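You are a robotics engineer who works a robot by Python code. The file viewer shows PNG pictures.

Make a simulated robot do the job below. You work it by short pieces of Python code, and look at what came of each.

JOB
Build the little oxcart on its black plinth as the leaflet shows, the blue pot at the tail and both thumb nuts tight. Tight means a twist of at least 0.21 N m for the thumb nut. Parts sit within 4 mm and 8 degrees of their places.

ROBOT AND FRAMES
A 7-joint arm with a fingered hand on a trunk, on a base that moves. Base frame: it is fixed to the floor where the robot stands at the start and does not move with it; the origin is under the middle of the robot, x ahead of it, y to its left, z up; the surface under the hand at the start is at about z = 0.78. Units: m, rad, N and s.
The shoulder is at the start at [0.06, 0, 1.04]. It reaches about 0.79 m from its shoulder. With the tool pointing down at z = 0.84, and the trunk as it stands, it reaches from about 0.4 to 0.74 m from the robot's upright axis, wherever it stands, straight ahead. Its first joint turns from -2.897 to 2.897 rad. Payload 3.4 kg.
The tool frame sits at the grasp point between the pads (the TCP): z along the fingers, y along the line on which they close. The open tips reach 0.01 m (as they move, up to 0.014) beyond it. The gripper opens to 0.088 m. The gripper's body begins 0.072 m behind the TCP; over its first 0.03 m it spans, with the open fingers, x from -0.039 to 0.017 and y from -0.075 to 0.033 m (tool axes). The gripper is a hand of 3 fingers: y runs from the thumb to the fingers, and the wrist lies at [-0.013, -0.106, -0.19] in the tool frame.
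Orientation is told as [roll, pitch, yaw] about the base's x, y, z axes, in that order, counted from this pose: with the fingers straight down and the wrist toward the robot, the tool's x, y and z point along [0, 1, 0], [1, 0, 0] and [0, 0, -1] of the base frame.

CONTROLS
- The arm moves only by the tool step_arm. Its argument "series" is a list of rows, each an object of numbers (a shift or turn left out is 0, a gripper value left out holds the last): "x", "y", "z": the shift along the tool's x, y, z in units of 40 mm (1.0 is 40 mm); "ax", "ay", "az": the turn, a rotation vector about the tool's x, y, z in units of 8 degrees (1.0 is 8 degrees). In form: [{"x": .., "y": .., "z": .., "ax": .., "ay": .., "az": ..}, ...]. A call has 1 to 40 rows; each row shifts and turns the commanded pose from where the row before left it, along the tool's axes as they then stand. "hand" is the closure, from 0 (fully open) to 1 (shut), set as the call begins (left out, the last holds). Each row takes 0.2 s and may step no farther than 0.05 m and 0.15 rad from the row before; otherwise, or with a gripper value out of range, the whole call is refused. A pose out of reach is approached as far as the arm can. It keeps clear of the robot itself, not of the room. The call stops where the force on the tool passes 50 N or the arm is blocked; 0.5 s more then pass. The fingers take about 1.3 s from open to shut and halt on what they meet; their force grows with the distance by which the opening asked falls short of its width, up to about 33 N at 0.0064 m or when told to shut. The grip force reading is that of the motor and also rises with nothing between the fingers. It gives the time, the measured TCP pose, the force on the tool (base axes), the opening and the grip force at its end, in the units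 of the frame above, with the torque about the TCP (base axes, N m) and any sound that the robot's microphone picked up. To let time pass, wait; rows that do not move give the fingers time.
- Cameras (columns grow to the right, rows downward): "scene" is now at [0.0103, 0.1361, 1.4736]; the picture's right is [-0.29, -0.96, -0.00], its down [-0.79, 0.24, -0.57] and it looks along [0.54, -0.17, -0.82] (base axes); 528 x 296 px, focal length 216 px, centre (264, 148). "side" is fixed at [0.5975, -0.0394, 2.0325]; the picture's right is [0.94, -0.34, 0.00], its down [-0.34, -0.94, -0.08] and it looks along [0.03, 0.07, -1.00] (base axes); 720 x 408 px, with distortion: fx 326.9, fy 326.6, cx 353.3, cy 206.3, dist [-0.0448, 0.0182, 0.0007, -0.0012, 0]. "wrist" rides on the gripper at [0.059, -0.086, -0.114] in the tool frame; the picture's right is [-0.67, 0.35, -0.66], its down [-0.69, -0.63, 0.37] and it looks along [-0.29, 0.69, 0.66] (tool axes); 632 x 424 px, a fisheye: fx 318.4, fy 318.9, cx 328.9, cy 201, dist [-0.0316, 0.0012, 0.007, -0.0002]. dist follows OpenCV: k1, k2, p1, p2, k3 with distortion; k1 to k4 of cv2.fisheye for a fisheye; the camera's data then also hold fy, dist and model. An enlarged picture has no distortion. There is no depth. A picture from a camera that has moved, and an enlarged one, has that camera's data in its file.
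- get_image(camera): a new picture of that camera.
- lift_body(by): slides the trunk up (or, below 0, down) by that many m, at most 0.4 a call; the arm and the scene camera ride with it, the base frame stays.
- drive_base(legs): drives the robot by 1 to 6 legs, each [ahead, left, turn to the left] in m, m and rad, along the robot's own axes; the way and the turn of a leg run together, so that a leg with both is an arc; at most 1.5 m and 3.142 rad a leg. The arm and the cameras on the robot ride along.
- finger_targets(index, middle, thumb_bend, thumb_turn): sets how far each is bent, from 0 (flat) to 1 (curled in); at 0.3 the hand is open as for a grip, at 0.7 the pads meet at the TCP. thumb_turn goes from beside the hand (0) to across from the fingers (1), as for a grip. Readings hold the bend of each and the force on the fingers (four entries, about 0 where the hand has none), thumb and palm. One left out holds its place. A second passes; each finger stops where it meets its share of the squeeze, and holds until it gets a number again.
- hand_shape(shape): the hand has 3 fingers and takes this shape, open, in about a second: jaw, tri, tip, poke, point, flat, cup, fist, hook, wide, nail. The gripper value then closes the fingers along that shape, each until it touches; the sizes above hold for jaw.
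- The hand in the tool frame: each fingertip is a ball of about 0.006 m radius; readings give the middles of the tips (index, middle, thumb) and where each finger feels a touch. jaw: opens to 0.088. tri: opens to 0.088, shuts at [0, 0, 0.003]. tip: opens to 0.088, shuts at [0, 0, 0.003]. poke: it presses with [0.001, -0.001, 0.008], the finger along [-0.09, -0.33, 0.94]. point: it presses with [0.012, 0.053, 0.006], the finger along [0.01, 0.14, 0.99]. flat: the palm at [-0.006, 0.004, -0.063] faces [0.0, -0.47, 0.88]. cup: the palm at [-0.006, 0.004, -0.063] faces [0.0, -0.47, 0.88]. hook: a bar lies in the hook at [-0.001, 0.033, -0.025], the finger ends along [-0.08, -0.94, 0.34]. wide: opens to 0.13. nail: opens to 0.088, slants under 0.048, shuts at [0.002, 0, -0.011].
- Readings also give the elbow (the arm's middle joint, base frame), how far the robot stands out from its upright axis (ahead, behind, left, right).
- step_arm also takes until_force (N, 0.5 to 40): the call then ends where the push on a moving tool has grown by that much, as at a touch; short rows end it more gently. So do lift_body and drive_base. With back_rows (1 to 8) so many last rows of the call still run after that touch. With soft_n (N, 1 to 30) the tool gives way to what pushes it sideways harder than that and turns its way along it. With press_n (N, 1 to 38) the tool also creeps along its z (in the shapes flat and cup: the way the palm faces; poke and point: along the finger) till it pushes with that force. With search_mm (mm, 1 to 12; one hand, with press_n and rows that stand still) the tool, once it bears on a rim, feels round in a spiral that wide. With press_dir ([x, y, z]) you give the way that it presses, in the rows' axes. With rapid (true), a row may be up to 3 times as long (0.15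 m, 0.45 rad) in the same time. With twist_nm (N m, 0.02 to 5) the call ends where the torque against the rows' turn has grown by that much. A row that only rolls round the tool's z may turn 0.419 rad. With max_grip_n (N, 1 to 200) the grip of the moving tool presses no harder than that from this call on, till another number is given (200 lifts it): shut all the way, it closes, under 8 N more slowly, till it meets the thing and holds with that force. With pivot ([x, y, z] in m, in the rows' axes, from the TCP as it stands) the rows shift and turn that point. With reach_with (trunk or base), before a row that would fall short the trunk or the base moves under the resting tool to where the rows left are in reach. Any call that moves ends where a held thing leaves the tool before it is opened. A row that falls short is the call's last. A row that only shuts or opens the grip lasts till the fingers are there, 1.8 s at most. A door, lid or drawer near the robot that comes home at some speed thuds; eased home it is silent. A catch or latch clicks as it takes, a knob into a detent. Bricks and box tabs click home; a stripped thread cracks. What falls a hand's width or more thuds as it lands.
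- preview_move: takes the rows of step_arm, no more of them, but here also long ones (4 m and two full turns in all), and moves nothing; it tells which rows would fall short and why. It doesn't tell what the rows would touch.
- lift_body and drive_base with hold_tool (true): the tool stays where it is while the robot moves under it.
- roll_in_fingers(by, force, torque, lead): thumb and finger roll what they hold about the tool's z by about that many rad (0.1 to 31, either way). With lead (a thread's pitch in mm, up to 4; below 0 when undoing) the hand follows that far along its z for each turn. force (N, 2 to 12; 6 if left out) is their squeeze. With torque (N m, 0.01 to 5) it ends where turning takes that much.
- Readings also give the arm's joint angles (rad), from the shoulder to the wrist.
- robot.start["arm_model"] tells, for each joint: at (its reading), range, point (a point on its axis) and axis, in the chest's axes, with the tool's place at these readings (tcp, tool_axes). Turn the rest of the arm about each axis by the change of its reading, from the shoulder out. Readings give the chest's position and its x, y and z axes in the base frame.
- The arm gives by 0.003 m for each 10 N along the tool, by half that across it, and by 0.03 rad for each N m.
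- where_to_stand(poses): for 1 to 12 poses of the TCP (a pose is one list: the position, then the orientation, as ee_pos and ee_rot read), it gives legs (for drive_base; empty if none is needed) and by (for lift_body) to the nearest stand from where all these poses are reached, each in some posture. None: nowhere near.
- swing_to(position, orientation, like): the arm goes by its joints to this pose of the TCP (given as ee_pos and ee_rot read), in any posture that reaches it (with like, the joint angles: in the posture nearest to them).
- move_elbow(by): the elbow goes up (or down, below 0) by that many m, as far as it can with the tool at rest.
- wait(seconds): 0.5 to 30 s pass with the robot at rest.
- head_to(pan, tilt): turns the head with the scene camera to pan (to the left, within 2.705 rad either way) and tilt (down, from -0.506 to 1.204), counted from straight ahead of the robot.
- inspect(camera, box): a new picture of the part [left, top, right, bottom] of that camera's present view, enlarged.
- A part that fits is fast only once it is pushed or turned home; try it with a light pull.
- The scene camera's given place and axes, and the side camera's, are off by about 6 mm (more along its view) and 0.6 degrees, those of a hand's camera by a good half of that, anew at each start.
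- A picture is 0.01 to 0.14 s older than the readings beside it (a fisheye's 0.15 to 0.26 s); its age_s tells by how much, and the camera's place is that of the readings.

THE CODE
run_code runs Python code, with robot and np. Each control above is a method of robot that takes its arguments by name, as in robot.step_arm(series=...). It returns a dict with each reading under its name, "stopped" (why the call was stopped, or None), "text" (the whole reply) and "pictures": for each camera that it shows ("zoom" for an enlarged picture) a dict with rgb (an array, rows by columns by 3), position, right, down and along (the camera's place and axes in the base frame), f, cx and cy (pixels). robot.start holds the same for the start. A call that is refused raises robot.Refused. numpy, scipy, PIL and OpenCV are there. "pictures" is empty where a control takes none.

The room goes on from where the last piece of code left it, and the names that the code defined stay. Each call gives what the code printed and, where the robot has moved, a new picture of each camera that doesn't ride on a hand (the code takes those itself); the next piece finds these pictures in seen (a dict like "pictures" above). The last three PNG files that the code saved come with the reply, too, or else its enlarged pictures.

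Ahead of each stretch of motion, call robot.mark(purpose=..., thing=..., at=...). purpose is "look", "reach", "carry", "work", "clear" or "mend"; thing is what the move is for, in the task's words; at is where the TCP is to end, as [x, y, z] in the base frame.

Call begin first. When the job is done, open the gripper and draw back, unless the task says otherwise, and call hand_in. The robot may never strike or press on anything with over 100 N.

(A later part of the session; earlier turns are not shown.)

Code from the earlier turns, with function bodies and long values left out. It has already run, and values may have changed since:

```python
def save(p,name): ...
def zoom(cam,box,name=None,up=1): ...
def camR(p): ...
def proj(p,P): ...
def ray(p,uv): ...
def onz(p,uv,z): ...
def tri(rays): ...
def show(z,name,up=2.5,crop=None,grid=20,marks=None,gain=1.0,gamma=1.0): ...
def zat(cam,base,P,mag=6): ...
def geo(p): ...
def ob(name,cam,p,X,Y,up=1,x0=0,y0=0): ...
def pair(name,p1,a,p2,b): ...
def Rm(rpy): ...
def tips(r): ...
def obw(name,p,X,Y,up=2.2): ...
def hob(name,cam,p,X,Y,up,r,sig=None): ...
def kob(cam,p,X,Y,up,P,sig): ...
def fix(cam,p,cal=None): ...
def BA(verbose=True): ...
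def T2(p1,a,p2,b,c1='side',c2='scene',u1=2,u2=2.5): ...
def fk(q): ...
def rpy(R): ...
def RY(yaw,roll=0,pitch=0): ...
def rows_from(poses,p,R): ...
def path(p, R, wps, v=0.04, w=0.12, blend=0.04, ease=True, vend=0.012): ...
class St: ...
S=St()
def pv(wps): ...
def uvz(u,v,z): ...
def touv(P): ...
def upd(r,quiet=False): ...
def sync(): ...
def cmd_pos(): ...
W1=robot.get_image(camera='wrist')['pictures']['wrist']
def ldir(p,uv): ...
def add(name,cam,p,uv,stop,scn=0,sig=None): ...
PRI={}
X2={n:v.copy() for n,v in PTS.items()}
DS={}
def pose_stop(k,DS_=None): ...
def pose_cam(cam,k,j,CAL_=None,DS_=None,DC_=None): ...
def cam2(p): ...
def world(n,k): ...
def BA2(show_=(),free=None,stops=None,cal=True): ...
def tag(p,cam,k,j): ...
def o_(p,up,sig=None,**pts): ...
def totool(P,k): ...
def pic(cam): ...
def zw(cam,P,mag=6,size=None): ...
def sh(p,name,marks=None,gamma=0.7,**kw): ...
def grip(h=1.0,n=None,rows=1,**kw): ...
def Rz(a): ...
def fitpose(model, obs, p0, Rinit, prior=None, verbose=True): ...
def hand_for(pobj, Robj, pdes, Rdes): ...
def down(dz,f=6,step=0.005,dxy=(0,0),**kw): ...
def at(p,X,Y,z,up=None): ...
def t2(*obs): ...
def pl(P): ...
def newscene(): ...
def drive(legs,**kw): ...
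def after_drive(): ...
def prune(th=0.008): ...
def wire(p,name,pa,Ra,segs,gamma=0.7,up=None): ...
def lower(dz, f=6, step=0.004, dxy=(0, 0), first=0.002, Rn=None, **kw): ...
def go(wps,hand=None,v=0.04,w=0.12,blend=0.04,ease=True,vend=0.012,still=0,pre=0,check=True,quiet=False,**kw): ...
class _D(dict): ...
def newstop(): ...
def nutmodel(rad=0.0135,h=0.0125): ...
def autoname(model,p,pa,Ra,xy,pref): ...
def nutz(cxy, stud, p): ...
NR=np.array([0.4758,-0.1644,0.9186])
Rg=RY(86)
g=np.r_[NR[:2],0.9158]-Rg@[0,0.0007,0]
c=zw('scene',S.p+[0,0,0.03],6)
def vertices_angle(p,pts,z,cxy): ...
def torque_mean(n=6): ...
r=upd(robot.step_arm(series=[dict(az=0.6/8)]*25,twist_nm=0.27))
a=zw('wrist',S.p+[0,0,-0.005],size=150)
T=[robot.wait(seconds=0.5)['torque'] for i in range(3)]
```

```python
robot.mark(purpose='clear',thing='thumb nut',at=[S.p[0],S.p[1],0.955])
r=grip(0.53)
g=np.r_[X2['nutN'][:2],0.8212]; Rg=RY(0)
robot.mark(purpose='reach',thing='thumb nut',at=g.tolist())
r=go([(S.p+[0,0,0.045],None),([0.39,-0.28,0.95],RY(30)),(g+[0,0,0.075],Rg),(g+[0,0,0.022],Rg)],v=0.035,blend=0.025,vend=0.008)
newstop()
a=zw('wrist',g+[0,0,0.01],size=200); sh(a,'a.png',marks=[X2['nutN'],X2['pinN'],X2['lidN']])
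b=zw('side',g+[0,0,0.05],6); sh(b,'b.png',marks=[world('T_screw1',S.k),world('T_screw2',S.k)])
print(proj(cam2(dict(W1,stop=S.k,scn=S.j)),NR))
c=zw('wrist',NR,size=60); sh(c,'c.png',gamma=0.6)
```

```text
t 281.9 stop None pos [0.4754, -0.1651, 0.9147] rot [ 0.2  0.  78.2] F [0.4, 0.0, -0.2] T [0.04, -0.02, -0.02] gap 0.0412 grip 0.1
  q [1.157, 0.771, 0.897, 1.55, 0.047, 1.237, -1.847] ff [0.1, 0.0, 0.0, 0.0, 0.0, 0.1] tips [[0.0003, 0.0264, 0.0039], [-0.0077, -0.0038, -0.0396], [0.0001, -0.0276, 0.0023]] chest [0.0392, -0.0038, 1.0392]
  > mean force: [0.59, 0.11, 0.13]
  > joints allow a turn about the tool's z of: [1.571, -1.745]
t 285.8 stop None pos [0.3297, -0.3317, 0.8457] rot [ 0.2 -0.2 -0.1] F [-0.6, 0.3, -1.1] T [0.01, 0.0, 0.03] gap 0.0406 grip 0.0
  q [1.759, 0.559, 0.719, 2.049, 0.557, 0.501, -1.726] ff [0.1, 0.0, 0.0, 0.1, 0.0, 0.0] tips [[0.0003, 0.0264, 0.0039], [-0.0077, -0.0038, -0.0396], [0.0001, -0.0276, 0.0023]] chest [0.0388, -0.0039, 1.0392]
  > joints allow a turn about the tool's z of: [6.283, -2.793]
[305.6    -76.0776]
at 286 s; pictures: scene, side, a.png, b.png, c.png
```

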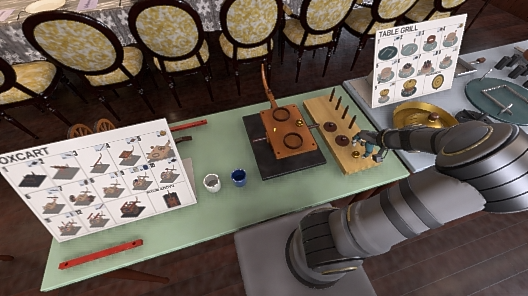

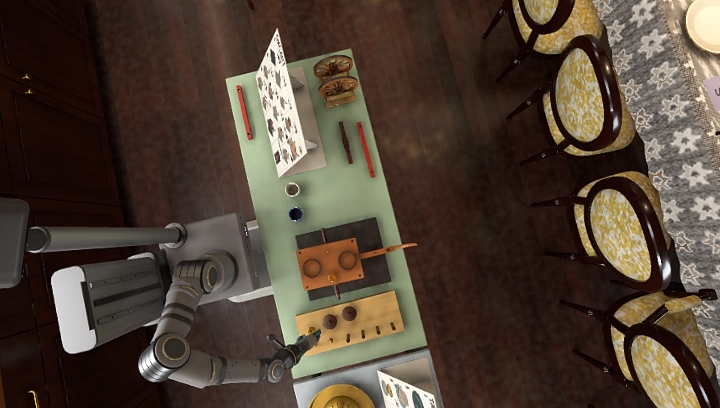

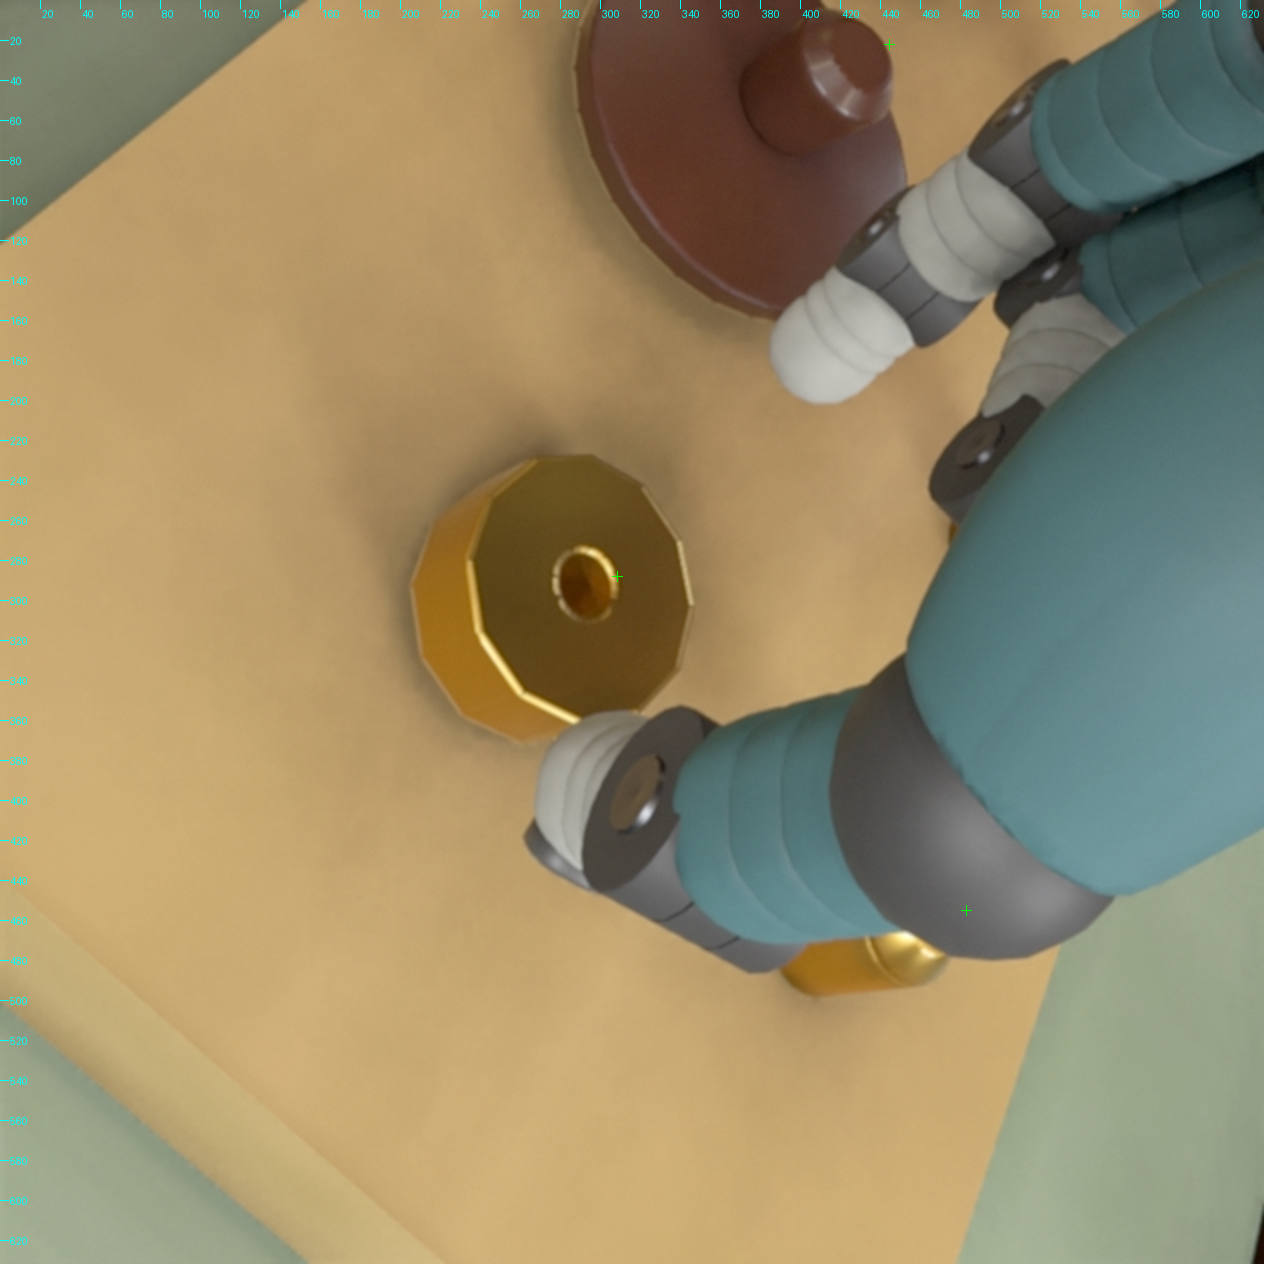

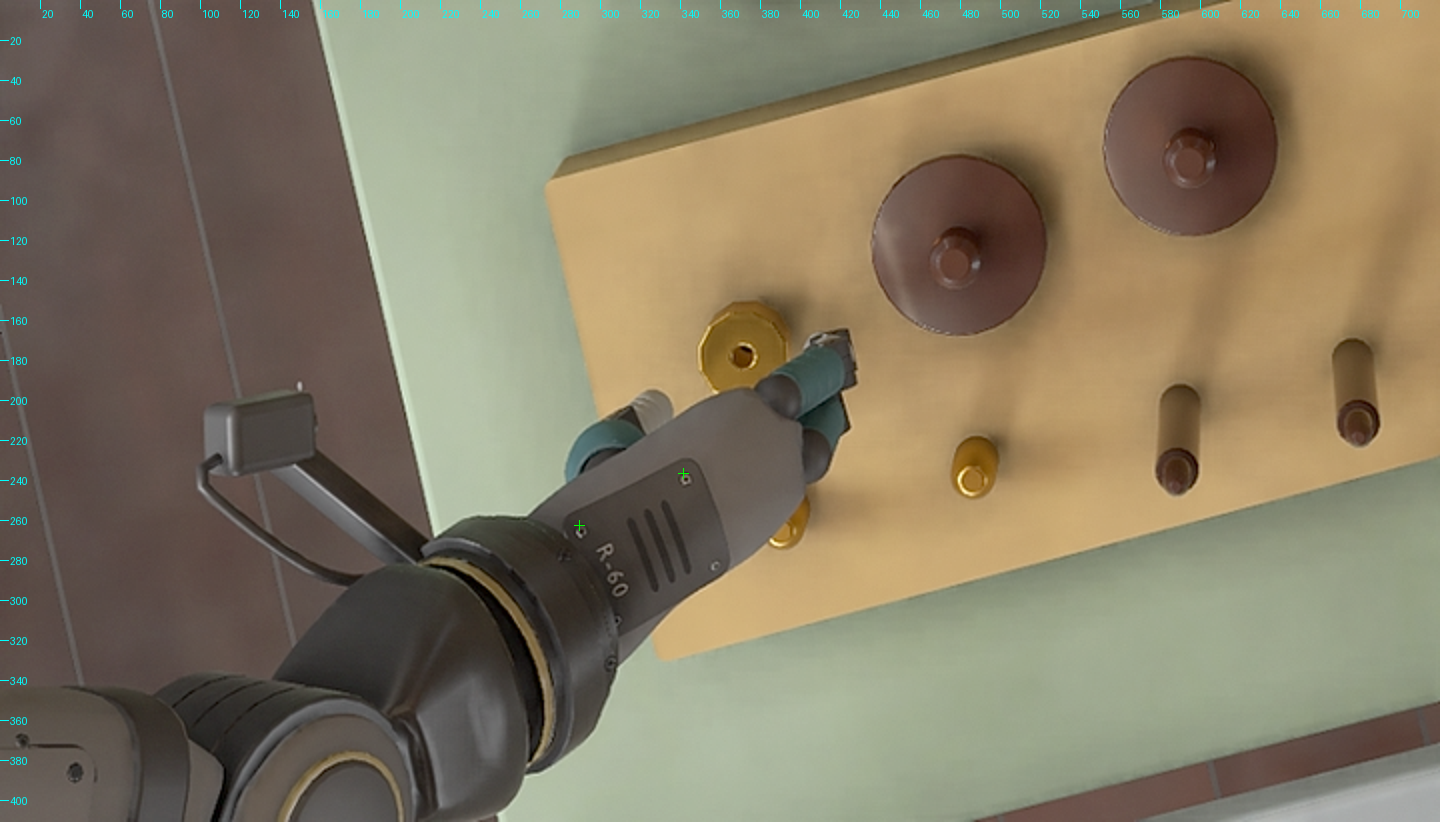

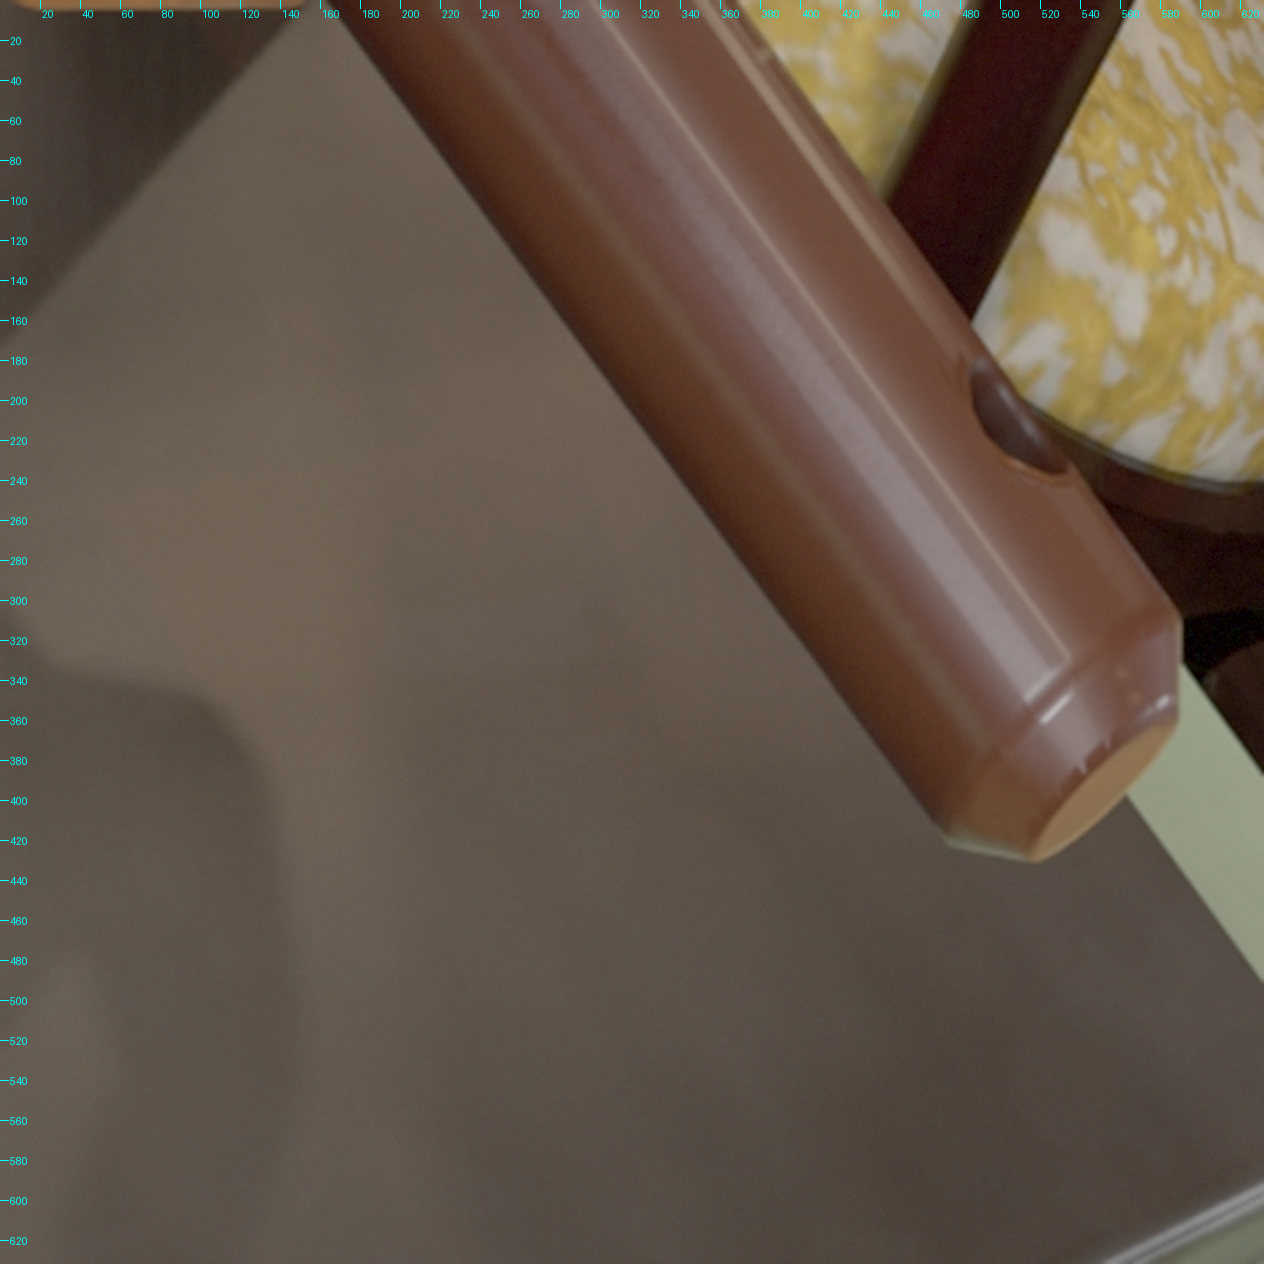

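```python
o_(a,2,0.00015,nutN=(586,584)); o_(a,2,0.0003,lidN=(862,60)); o_(b,2,T_screw1=(685.5,480),T_screw2=(581.5,531.5),T_screw3=(715,566),nutN=(743,356),lidN=(954,262),lidF=(1190,160),pinF=(972,481))
prune(); BA2(['nutN','lidN','lidF','pinF','pinN'])
an=vertices_angle(a,[(534,460),(492,500),(472,561),(481,634),(524,692),(592,457),(642,486),(679,543),(690,604),(678,668)],0.823,(586,584)); print('vertices',an)
Rg=RY(an-15); g=np.r_[X2['nutN'][:2],0.8212]-Rg@[0,0.0007,0]-DS[S.k][3:]*0.8
r=go([(g,Rg)],v=0.008,vend=0.005,w=0.05)
r=grip(1.0,10)
newstop()
a=zw('wrist',g,size=130); sh(a,'a.png',marks=[X2['nutN']])
```

```text
cal {'side': array([-2.3, -1.6, -5.1, -0.9, -0.5,  1.1]), 'scene': array([ 3.3, -6.3, 12.6, -5.2, -1.5, -8.5]), 'wrist': array([ 1.4,  1.3,  1.9, -0.1, -2.8, -8.2])}
stops {22: array([-0.8,  0.1,  0.3, -0. ,  0.3, -0.2]), 23: array([-1.6, -2.7, -2.2, -0.4, -0.6, -1.1]), 26: array([-0.5, -2.1,  1.5,  0.8, -0.9,  2.8])}
lidF [ 0.4792 -0.3185  0.8384] [1.  0.4 0.3 0.1 0.4 0.9 0.1 0.2] sd [0.4 0.4 0.7]
lidN [ 0.402  -0.3228  0.8382] [0.1 0.7 0.5 0.9 0.4 0.4 0.1] sd [0.4 0.4 0.7]
pinF [ 0.384  -0.3882  0.8279] [0.2 0.2 0.3 0.2 0.2] sd [0.5 0.4 0.7]
nutN [ 0.3296 -0.331   0.8231] [0.1 0.3 0.2 0.3 0.4 0.1 0.1] sd [0.4 0.4 0.7]
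pinN [ 0.3243 -0.3828  0.828 ] [0.1 0.2 0.  0.3] sd [0.5 0.5 0.8]
bad [('lidF', 'side', 0, 1.0)]
vertices 28.916647330619817
t 287.3 stop None pos [0.3283, -0.3302, 0.8197] rot [ 0.1 -0.4 13.6] F [0.1, 0.1, 0.6] T [-0.01, -0.01, -0.01] gap 0.0406 grip 0.0
  q [1.709, 0.696, 0.672, 1.937, 0.415, 0.623, -1.845] ff [0.0, 0.0, 0.1, 0.0, 0.0, 0.1] tips [[0.0003, 0.0264, 0.0039], [-0.0077, -0.0038, -0.0396], [0.0001, -0.0276, 0.0023]] chest [0.0384, -0.0033, 1.039]
  > joints allow a turn about the tool's z of: [6.283, -2.618]
t 289.1 stop None pos [0.3284, -0.3301, 0.8197] rot [ 0.1 -0.3 13.8] F [0.2, 0.2, -0.6] T [-0.03, -0.02, -0.04] gap 0.0234 grip 10.4
  q [1.707, 0.696, 0.672, 1.937, 0.415, 0.623, -1.845] ff [7.6, 0.0, 0.0, 0.1, 7.8, 0.0] tips [[0.0002, 0.015, 0.0031], [-0.007, -0.0026, -0.0454], [-0.0002, -0.0176, 0.0023]] chest [0.0385, -0.0032, 1.039]
  > mean force: [-0.11, -0.02, 0.13]
  > touch: [[-0.0002, 0.012, 0.0024], -, [0.0008, -0.0134, 0.0021]]
  > joints allow a turn about the tool's z of: [6.283, -2.618]
at 289 s; pictures: scene, side, a.png
```

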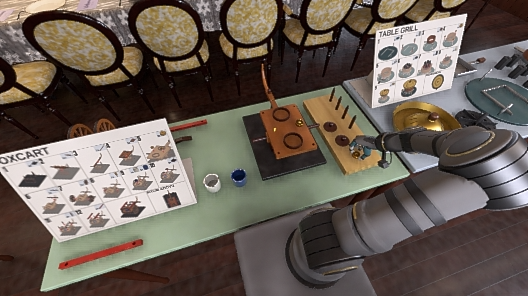

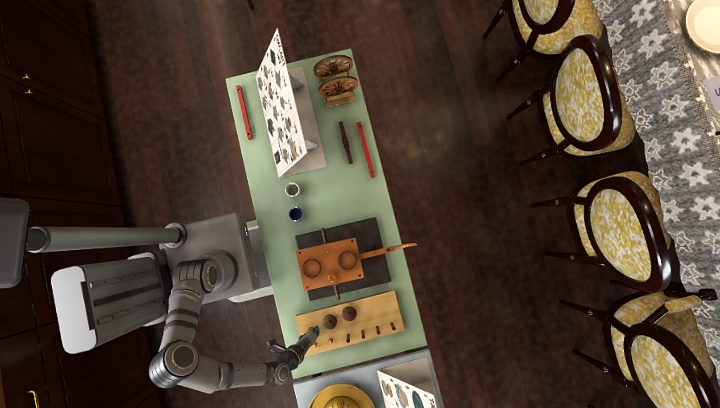

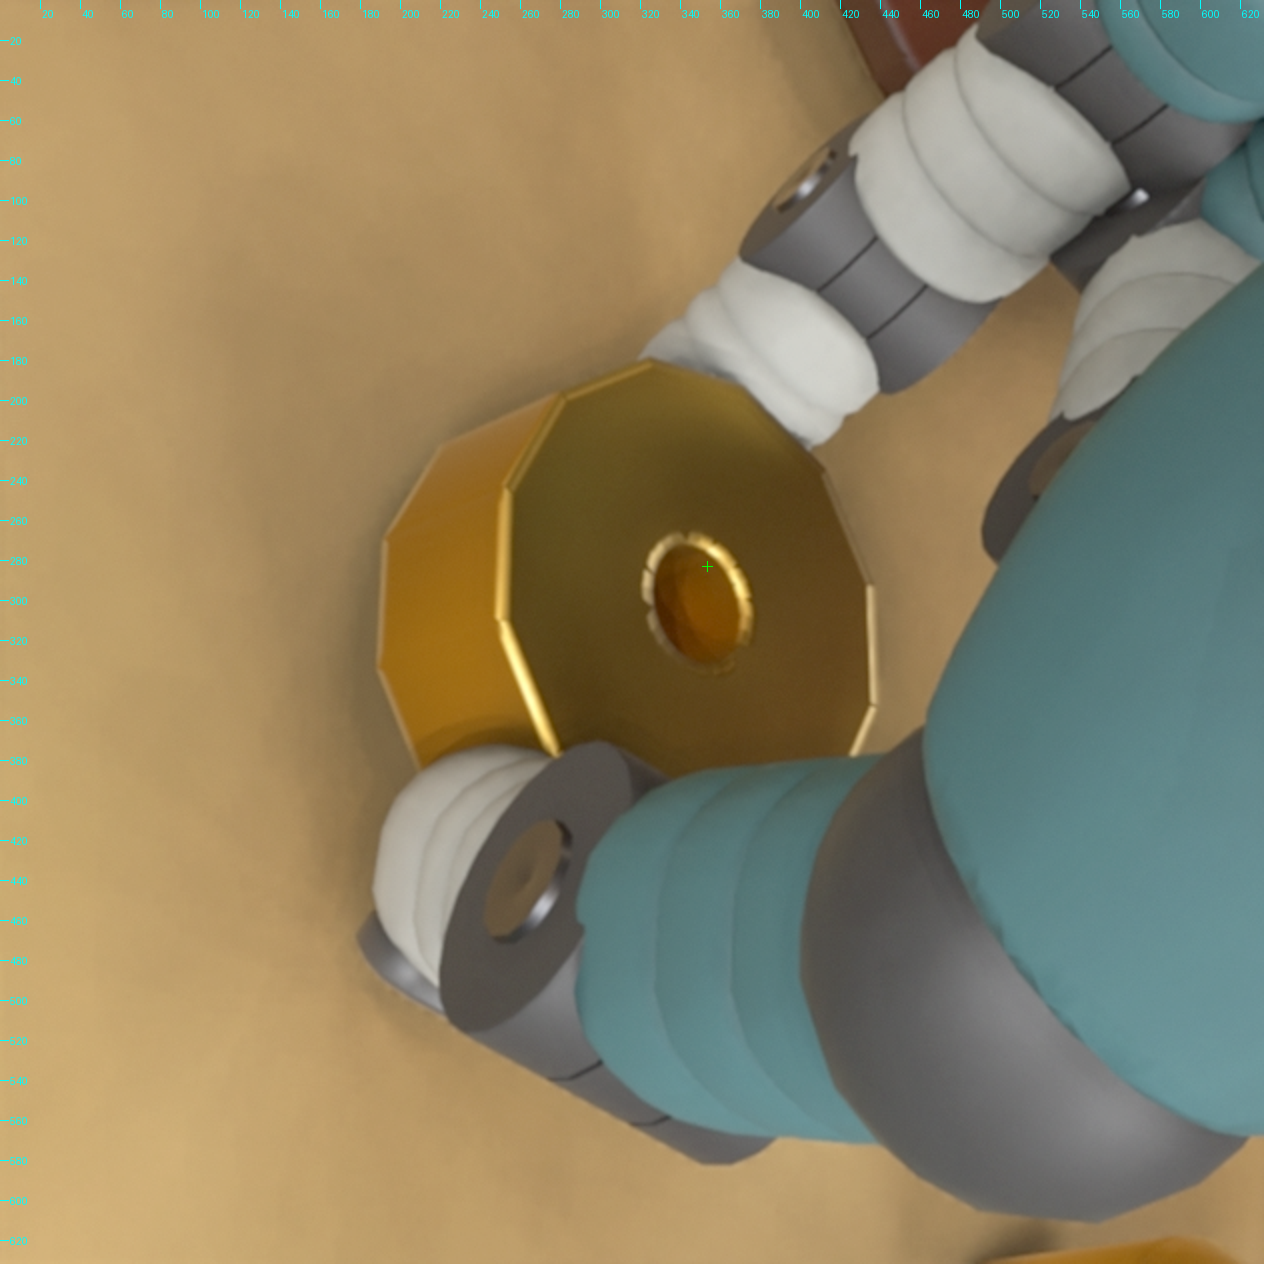

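```python
st=X2['dstL']; Rp=RY(40); hp=np.r_[st[:2],0.946]
robot.mark(purpose='carry',thing='thumb nut',at=[st[0],st[1],0.92])
r=go([(S.p+[0.005,0.005,0.11],None),([0.42,-0.18,0.975],Rp),(hp+[0,0,0.018],Rp),(hp,Rp)],v=0.035,blend=0.03,vend=0.006,still=1)
newstop()
a=zw('wrist',S.p+[0,0,-0.015],size=170); sh(a,'a.png',marks=[st,np.r_[st[:2],0.9034],np.r_[st[:2],0.948]])
b=zw('side',S.p,6); sh(b,'b.png',marks=[world('T_screw1',S.k),world('T_screw2',S.k),X2['dFL'],X2['dNL']])
c=zw('scene',S.p,6); sh(c,'c.png',marks=[world('T_screw1',S.k),st,np.r_[st[:2],0.948],X2['dFL'],X2['dhL']])
```

```text
t 292.8 stop None pos [0.4863, -0.0738, 0.9455] rot [-0.2 -0.1 39.7] F [-0.3, 1.5, -1.3] T [-0.01, 0.05, -0.03] gap 0.0217 grip 10.1
  q [1.288, 0.288, 1.052, 2.044, 0.501, 0.691, -1.433] ff [8.6, 0.0, 0.0, 0.1, 8.5, 0.1] tips [[0.0002, 0.015, 0.0031], [-0.0068, -0.0025, -0.0496], [0.0015, -0.0201, 0.0019]] chest [0.0389, -0.0028, 1.0391]
  > touch: [[0.0004, 0.0118, 0.0034], -, [0.0024, -0.0139, 0.0016]]
  > joints allow a turn about the tool's z of: [4.189, -2.618]
at 293 s; pictures: scene, side, a.png, b.png, c.png
```

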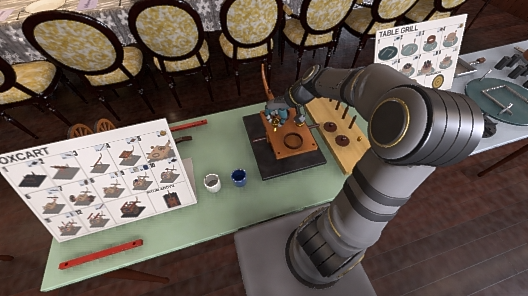

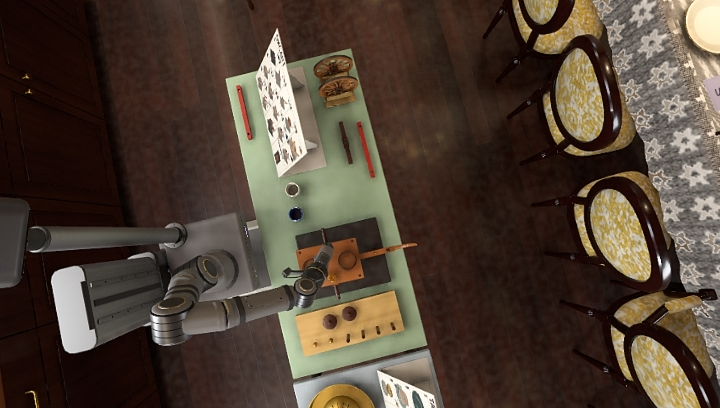

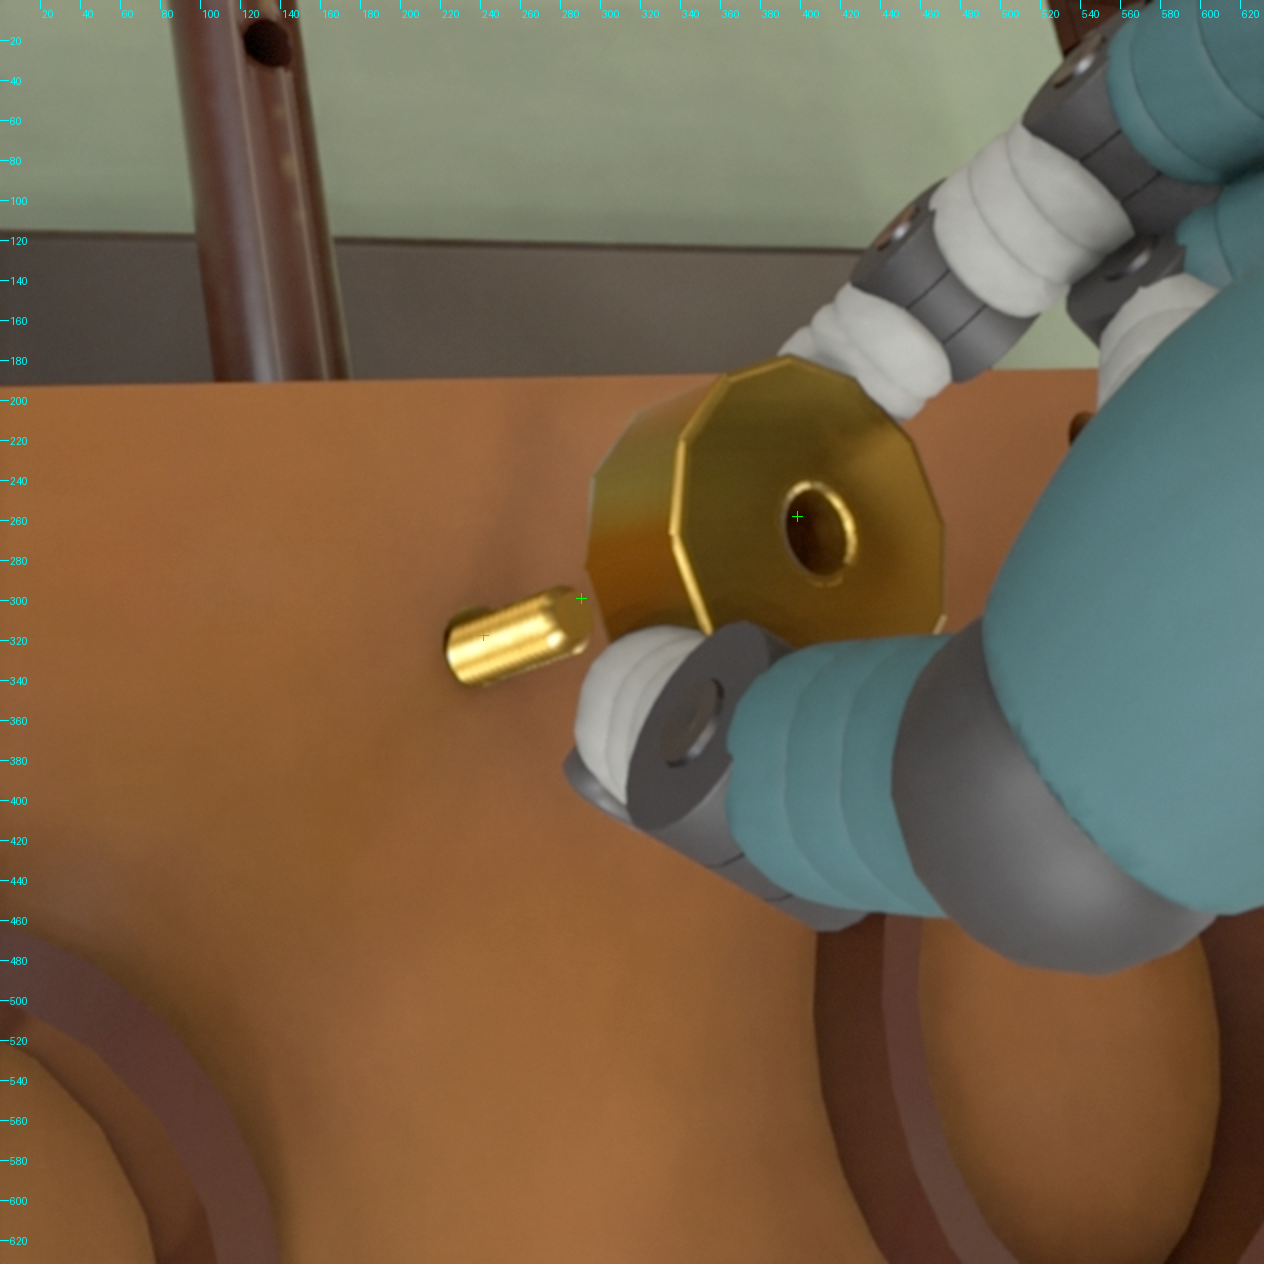

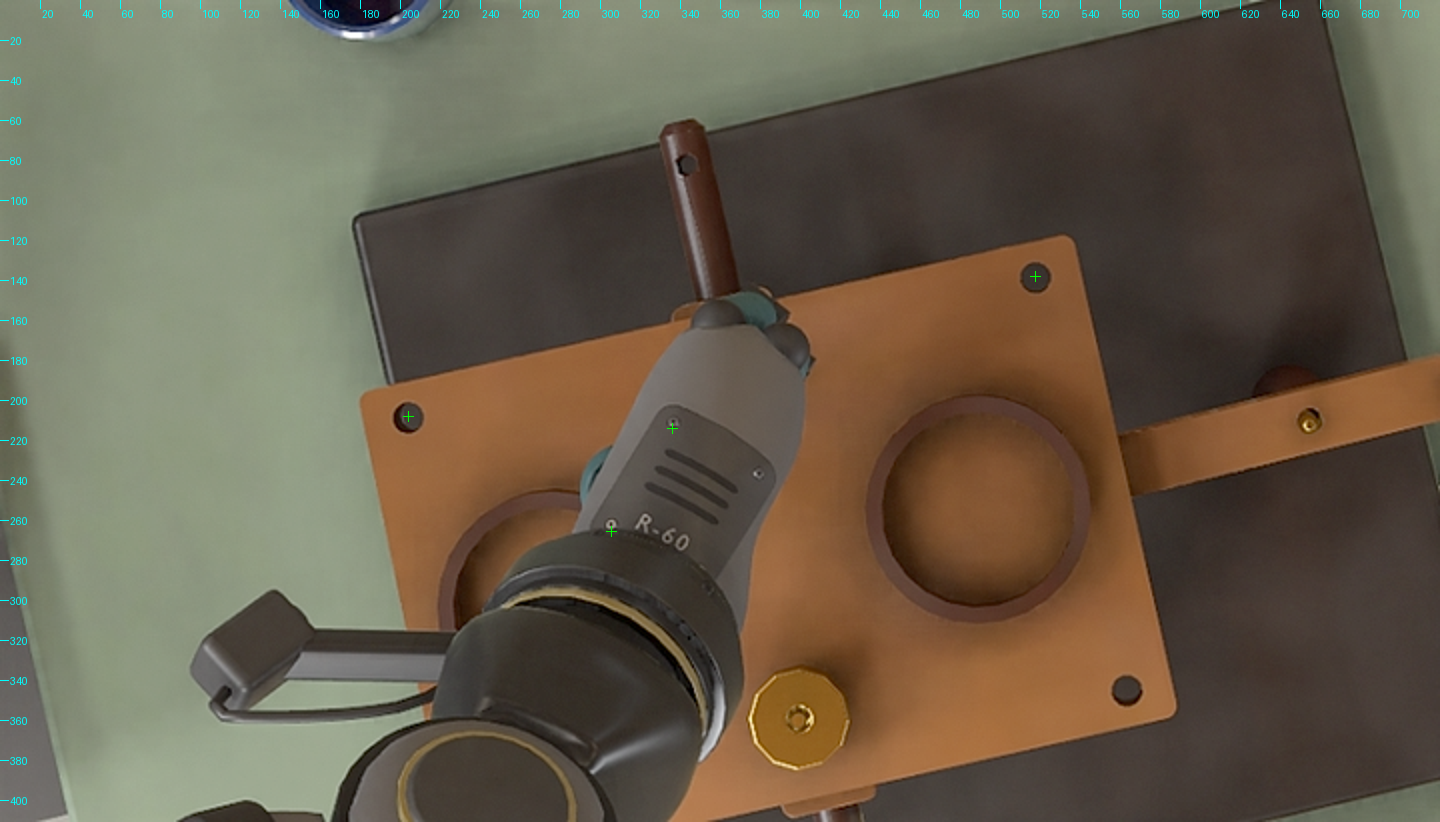

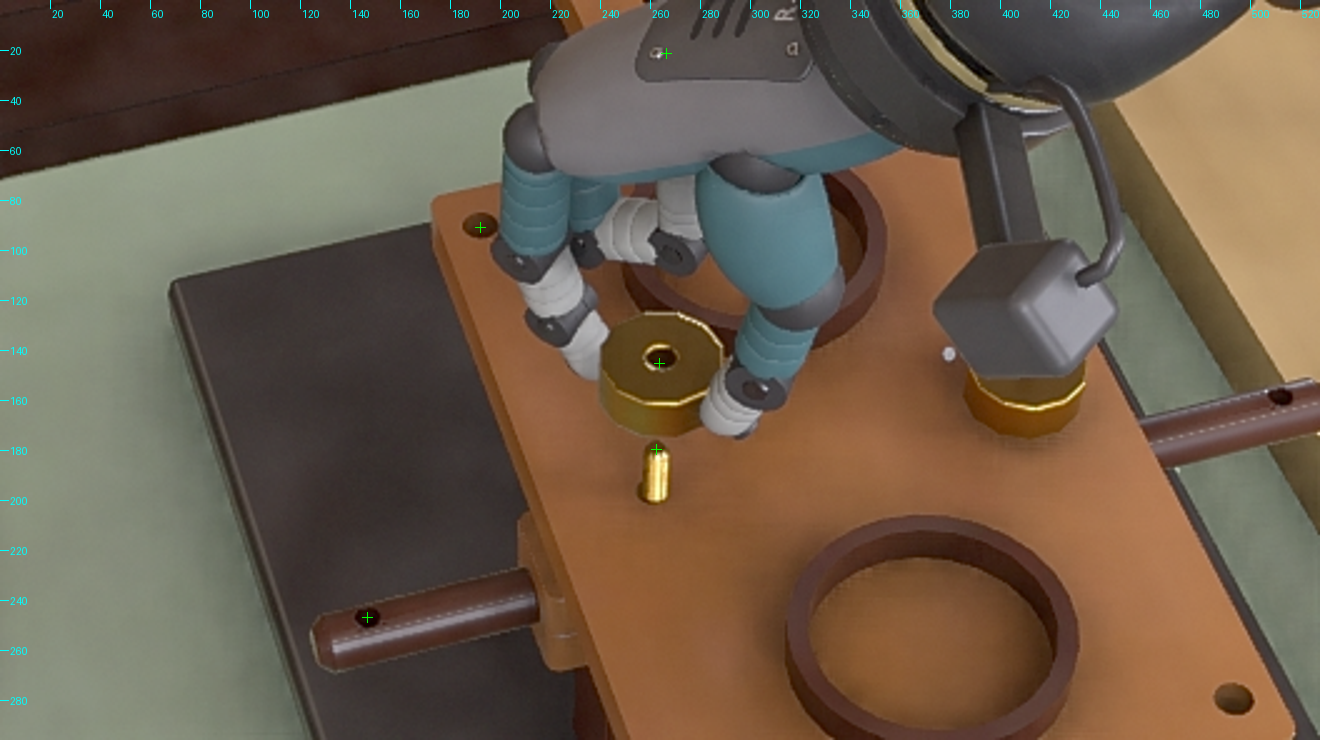

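```python
PRI['dstL_base']=(np.r_[X2['dstL'][:2],0.9034],0.0004)
o_(a,2,0.00015,dstL=(572,617),dstL_base=(476,649)); o_(a,2,0.0004,dhL=(267,43))
o_(b,2,T_screw1=(673.5,422),T_screw2=(611,524.5),T_screw3=(758.5,473),dFL=(1035.5,277),dNL=(408.5,417.5),dFR=(1127,690),dhL=(687,164))
o_(c,2.5,T_screw1=(656,52),T_screw2=(793,48),dFL=(480,225),dNR=(1233.5,698.5),dhL=(367.5,617),dhR=(1281,397),dstL=(656,449),dstL_base=(654,494))
prune(); BA2(['dstL','dstL_base'])
pn=np.r_[st[:2],0.949]; Rn=Rz(38); M=nutmodel(h=0.012)
obsN=[(a,'c',819,533),(c,'c',660,357)]+autoname(M,a,pn,Rn,[(790,357),(727,379),(682,443),(676,532),(911,443),(942,523),(942,617),(856,380)],'v')+autoname(M,a,pn,Rn,[(636,413),(594,480),(585,565)],'b')+autoname(M,c,pn,Rn,[(617,396),(647,403),(680,403),(645,313),(677,313),(705,329)],'v')
pa,Ra=fitpose(M,obsN,pn,Rn,prior=[.05,.05,.1,.01,.01,.01]); print(totool(pa,S.k))
dxy=(X2['dstL_base'][:2]+X2['dstL'][:2])/2-(pa+Ra@[0,0,-0.012])[:2]; print(dxy)
```

```text
cal {'side': array([-2.4, -1.8, -5. , -0.7, -0.5,  1.4]), 'scene': array([ 3.3, -6.5, 12.7, -4.9, -1.6, -8.3]), 'wrist': array([ 1.2,  1.5,  2.1, -0.1, -2.8, -8.1])}
stops {23: array([-1.5, -2.4, -2. , -0.4, -0.9, -1.2]), 26: array([-0.1, -2.2,  1.6,  0.7, -0.9,  2.8]), 28: array([-2.4, -1.3, -2.7,  0.8,  1.1,  0.2])}
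dstL [ 0.4861 -0.0755  0.9186] [0.3 0.3 0.1 0.1] sd [0.4 0.3 0.6]
dstL_base [ 0.486  -0.0752  0.9034] [0.1 0.4] sd [0.3 0.3 0.4]
bad [('lidF', 'side', 0, 1.0)]
pose [ 0.4864 -0.0757  0.9504] rpy [ 0.48 -1.31 35.55] res mm [0.19, 0.76, 0.13, 0.2, 0.09, 0.38, 0.11, 0.33, 0.25, 0.23, 0.27, 0.6, 0.61, 2.13, 1.01, 0.96, 0.88, 0.72, 1.46] sd [0.44 0.42 0.26] [0.19 0.05 0.23]
[-0.0009 -0.0013 -0.0042]
[-0.0006  0.0001]
at 293 s; pictures: none, as the robot has not moved
```

```python
z0=S.p[2]
r=lower(0.030,f=3,step=0.003,dxy=(-0.0005,0.0001),first=0.005)
newstop(); print('down',z0-S.p[2])
a=zw('wrist',S.p+[0,0,-0.005],size=150); sh(a,'a.png',marks=[np.r_[X2['dstL'][:2],0.9235]])
c=zw('scene',S.p+[0,0,0.02],6); sh(c,'c.png',marks=[np.r_[X2['dstL'][:2],0.9235],X2['dFL'],world('T_screw1',S.k)])
```

```text
t 295.5 stop stopped in row 10: the force on the tool changed by as much as was asked; the commanded pose now lies on the row's line, as far along as the tool got pos [0.4865, -0.0741, 0.9199] rot [-0.2 -0.1 39.8] F [-1.0, 2.4, -0.2] T [-0.02, 0.04, -0.01] gap 0.0217 grip 10.1
  q [1.243, 0.367, 1.011, 2.07, 0.464, 0.609, -1.452] ff [9.7, 0.0, 0.0, 0.0, 8.2, 0.1] tips [[0.0002, 0.015, 0.0031], [-0.0068, -0.0025, -0.0496], [0.0015, -0.0178, 0.0022]] chest [0.0386, -0.0018, 1.0389]
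  > touch: [[0.0003, 0.013, 0.0035], -, [0.0007, -0.0138, 0.0017]]
  > joints allow a turn about the tool's z of: [0.698, -2.793]
  > stopped in row 10: the force on the tool changed by as much as was asked; the commanded pose now lies on the row's line, as far along as the tool got
cmd [ 0.4861 -0.0752  0.9195] [-0.0301 -0.0232 39.9294]
down 0.026500174897017503
at 296 s; pictures: scene, side, a.png, c.png
```

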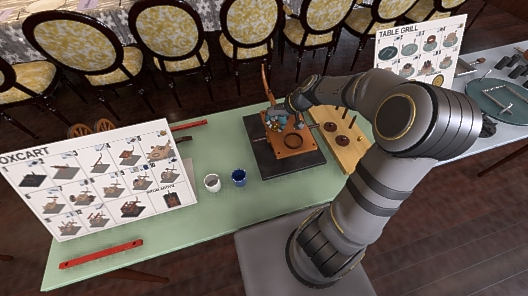

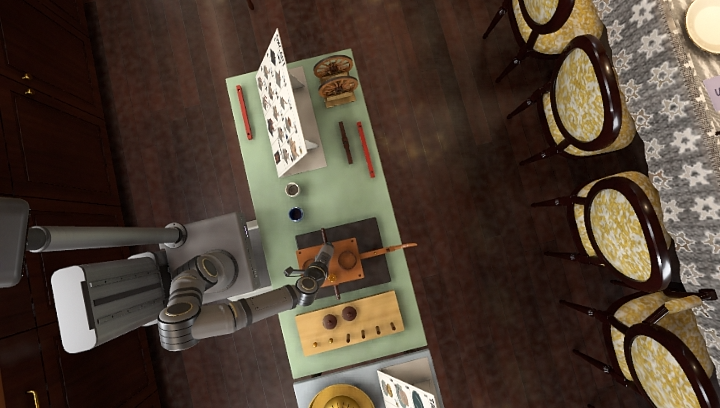

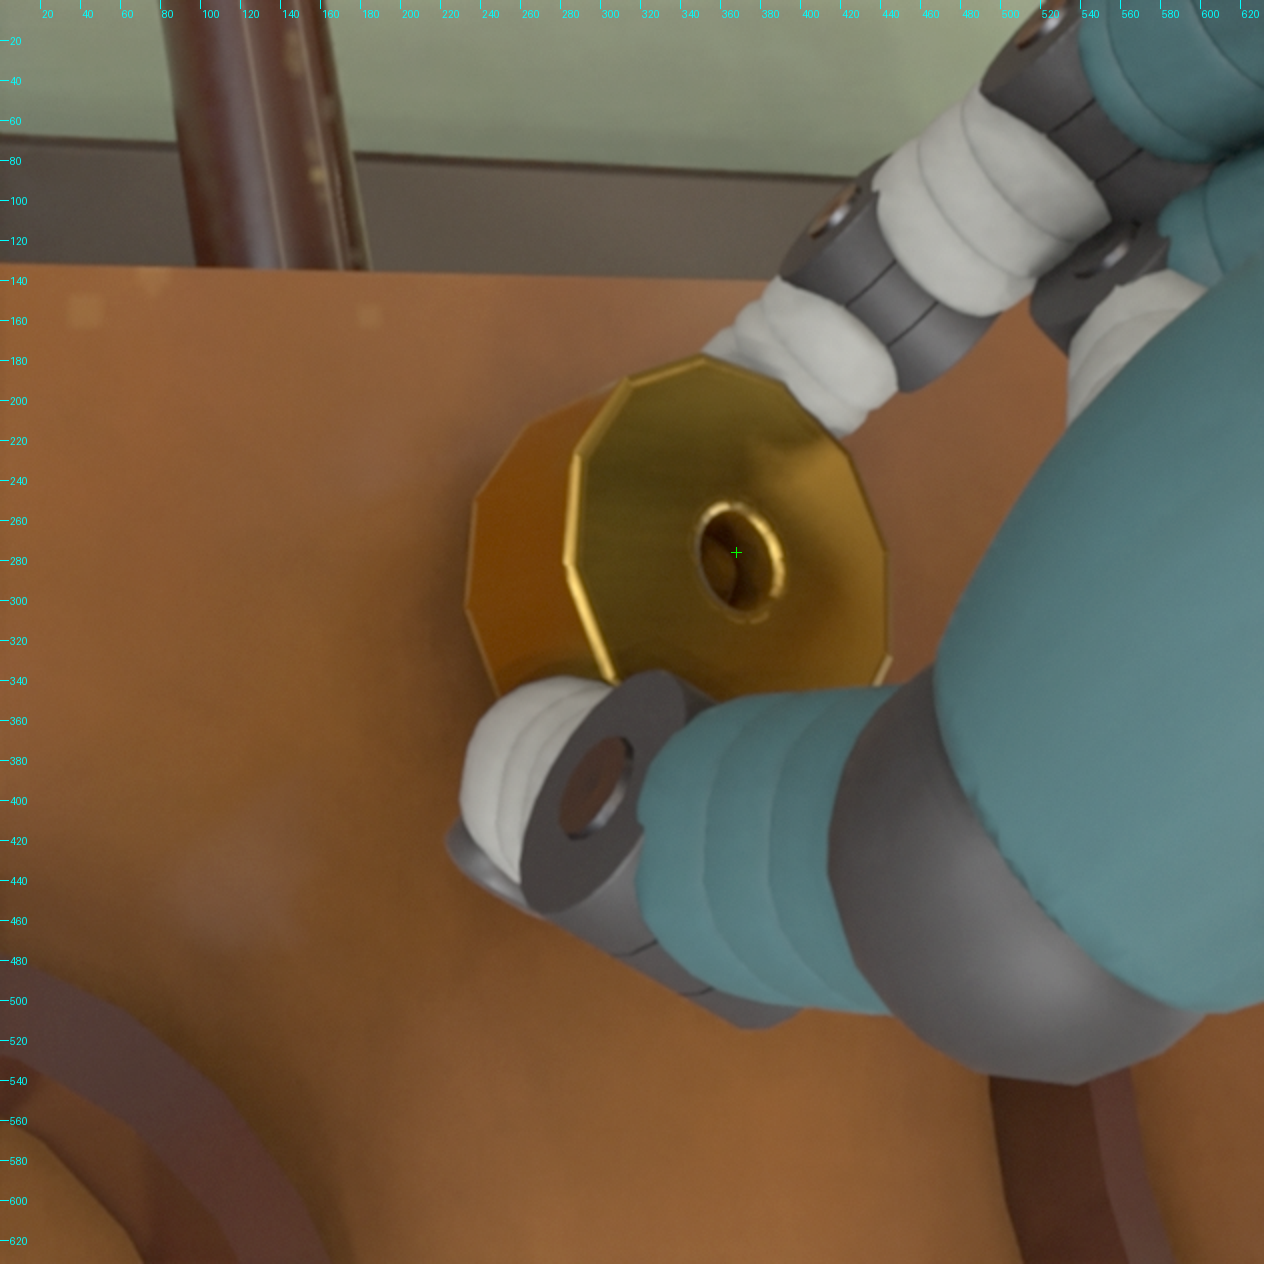

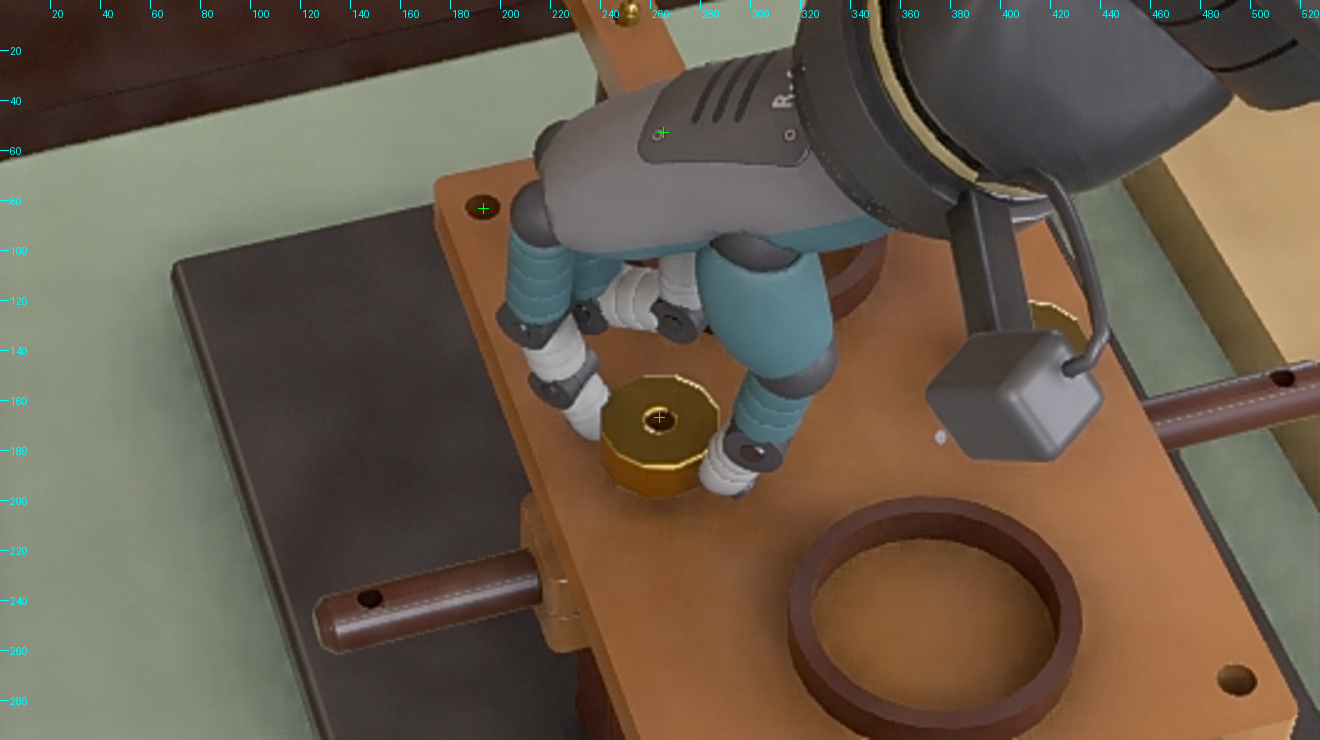

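```python
robot.mark(purpose='work',thing='thumb nut',at=[st[0],st[1],0.9155])
r=upd(robot.roll_in_fingers(by=28,force=6,torque=0.09,lead=1.0))
if not r['stopped']:
    r=upd(robot.roll_in_fingers(by=7,force=6,torque=0.09,lead=0.8))
after_drive(); newstop()
a=zw('wrist',S.p+[0,0,-0.005],size=150); sh(a,'a.png',marks=[np.r_[X2['dstL'][:2],0.9186]])
c=zw('scene',S.p+[0,0,0.02],6); sh(c,'c.png',marks=[np.r_[X2['dstL'][:2],0.9186],X2['dFL'],world('T_screw1',S.k)])
```

```text
t 354.8 stop None pos [0.4869, -0.0754, 0.9162] rot [-0.2 -0.1 39.7] F [0.3, -0.5, -0.9] T [0.03, 0.0, -0.02] gap 0.03 grip 0.2
  q [1.237, 0.377, 1.007, 2.075, 0.459, 0.597, -1.456] ff [0.0, 0.0, 0.0, 0.0, 0.0, 0.0] tips [[-0.0005, 0.0211, 0.0033], [-0.0068, -0.0017, -0.0428], [0.0018, -0.022, 0.0012]] chest [0.0387, -0.0021, 1.039]
  > fingers rolled: 21.485
  > strokes: 30
t 387.1 stop the twist at the wrist rose to the torque asked for pos [0.4864, -0.0735, 0.9165] rot [  0.3   0.1 107.1] F [0.5, 0.7, 0.1] T [0.03, 0.0, -0.03] gap 0.0334 grip 0.2
  q [0.887, 0.812, 0.915, 1.499, -0.045, 1.396, -2.007] ff [0.1, 0.1, 0.0, 0.0, 0.1, 0.0] tips [[-0.0001, 0.0223, 0.0028], [-0.0067, -0.0034, -0.0394], [-0.0005, -0.0233, 0.003]] chest [0.039, -0.0022, 1.039]
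  > mean force: [0.44, -0.07, 0.24]
  > fingers rolled: 1.676
  > strokes: 4
  > stopped: the twist at the wrist rose to the torque asked for
cmd [ 0.4866 -0.0738  0.9157] [  0.2378   0.0937 107.2912]
at 387 s; pictures: scene, side, a.png, c.png
```

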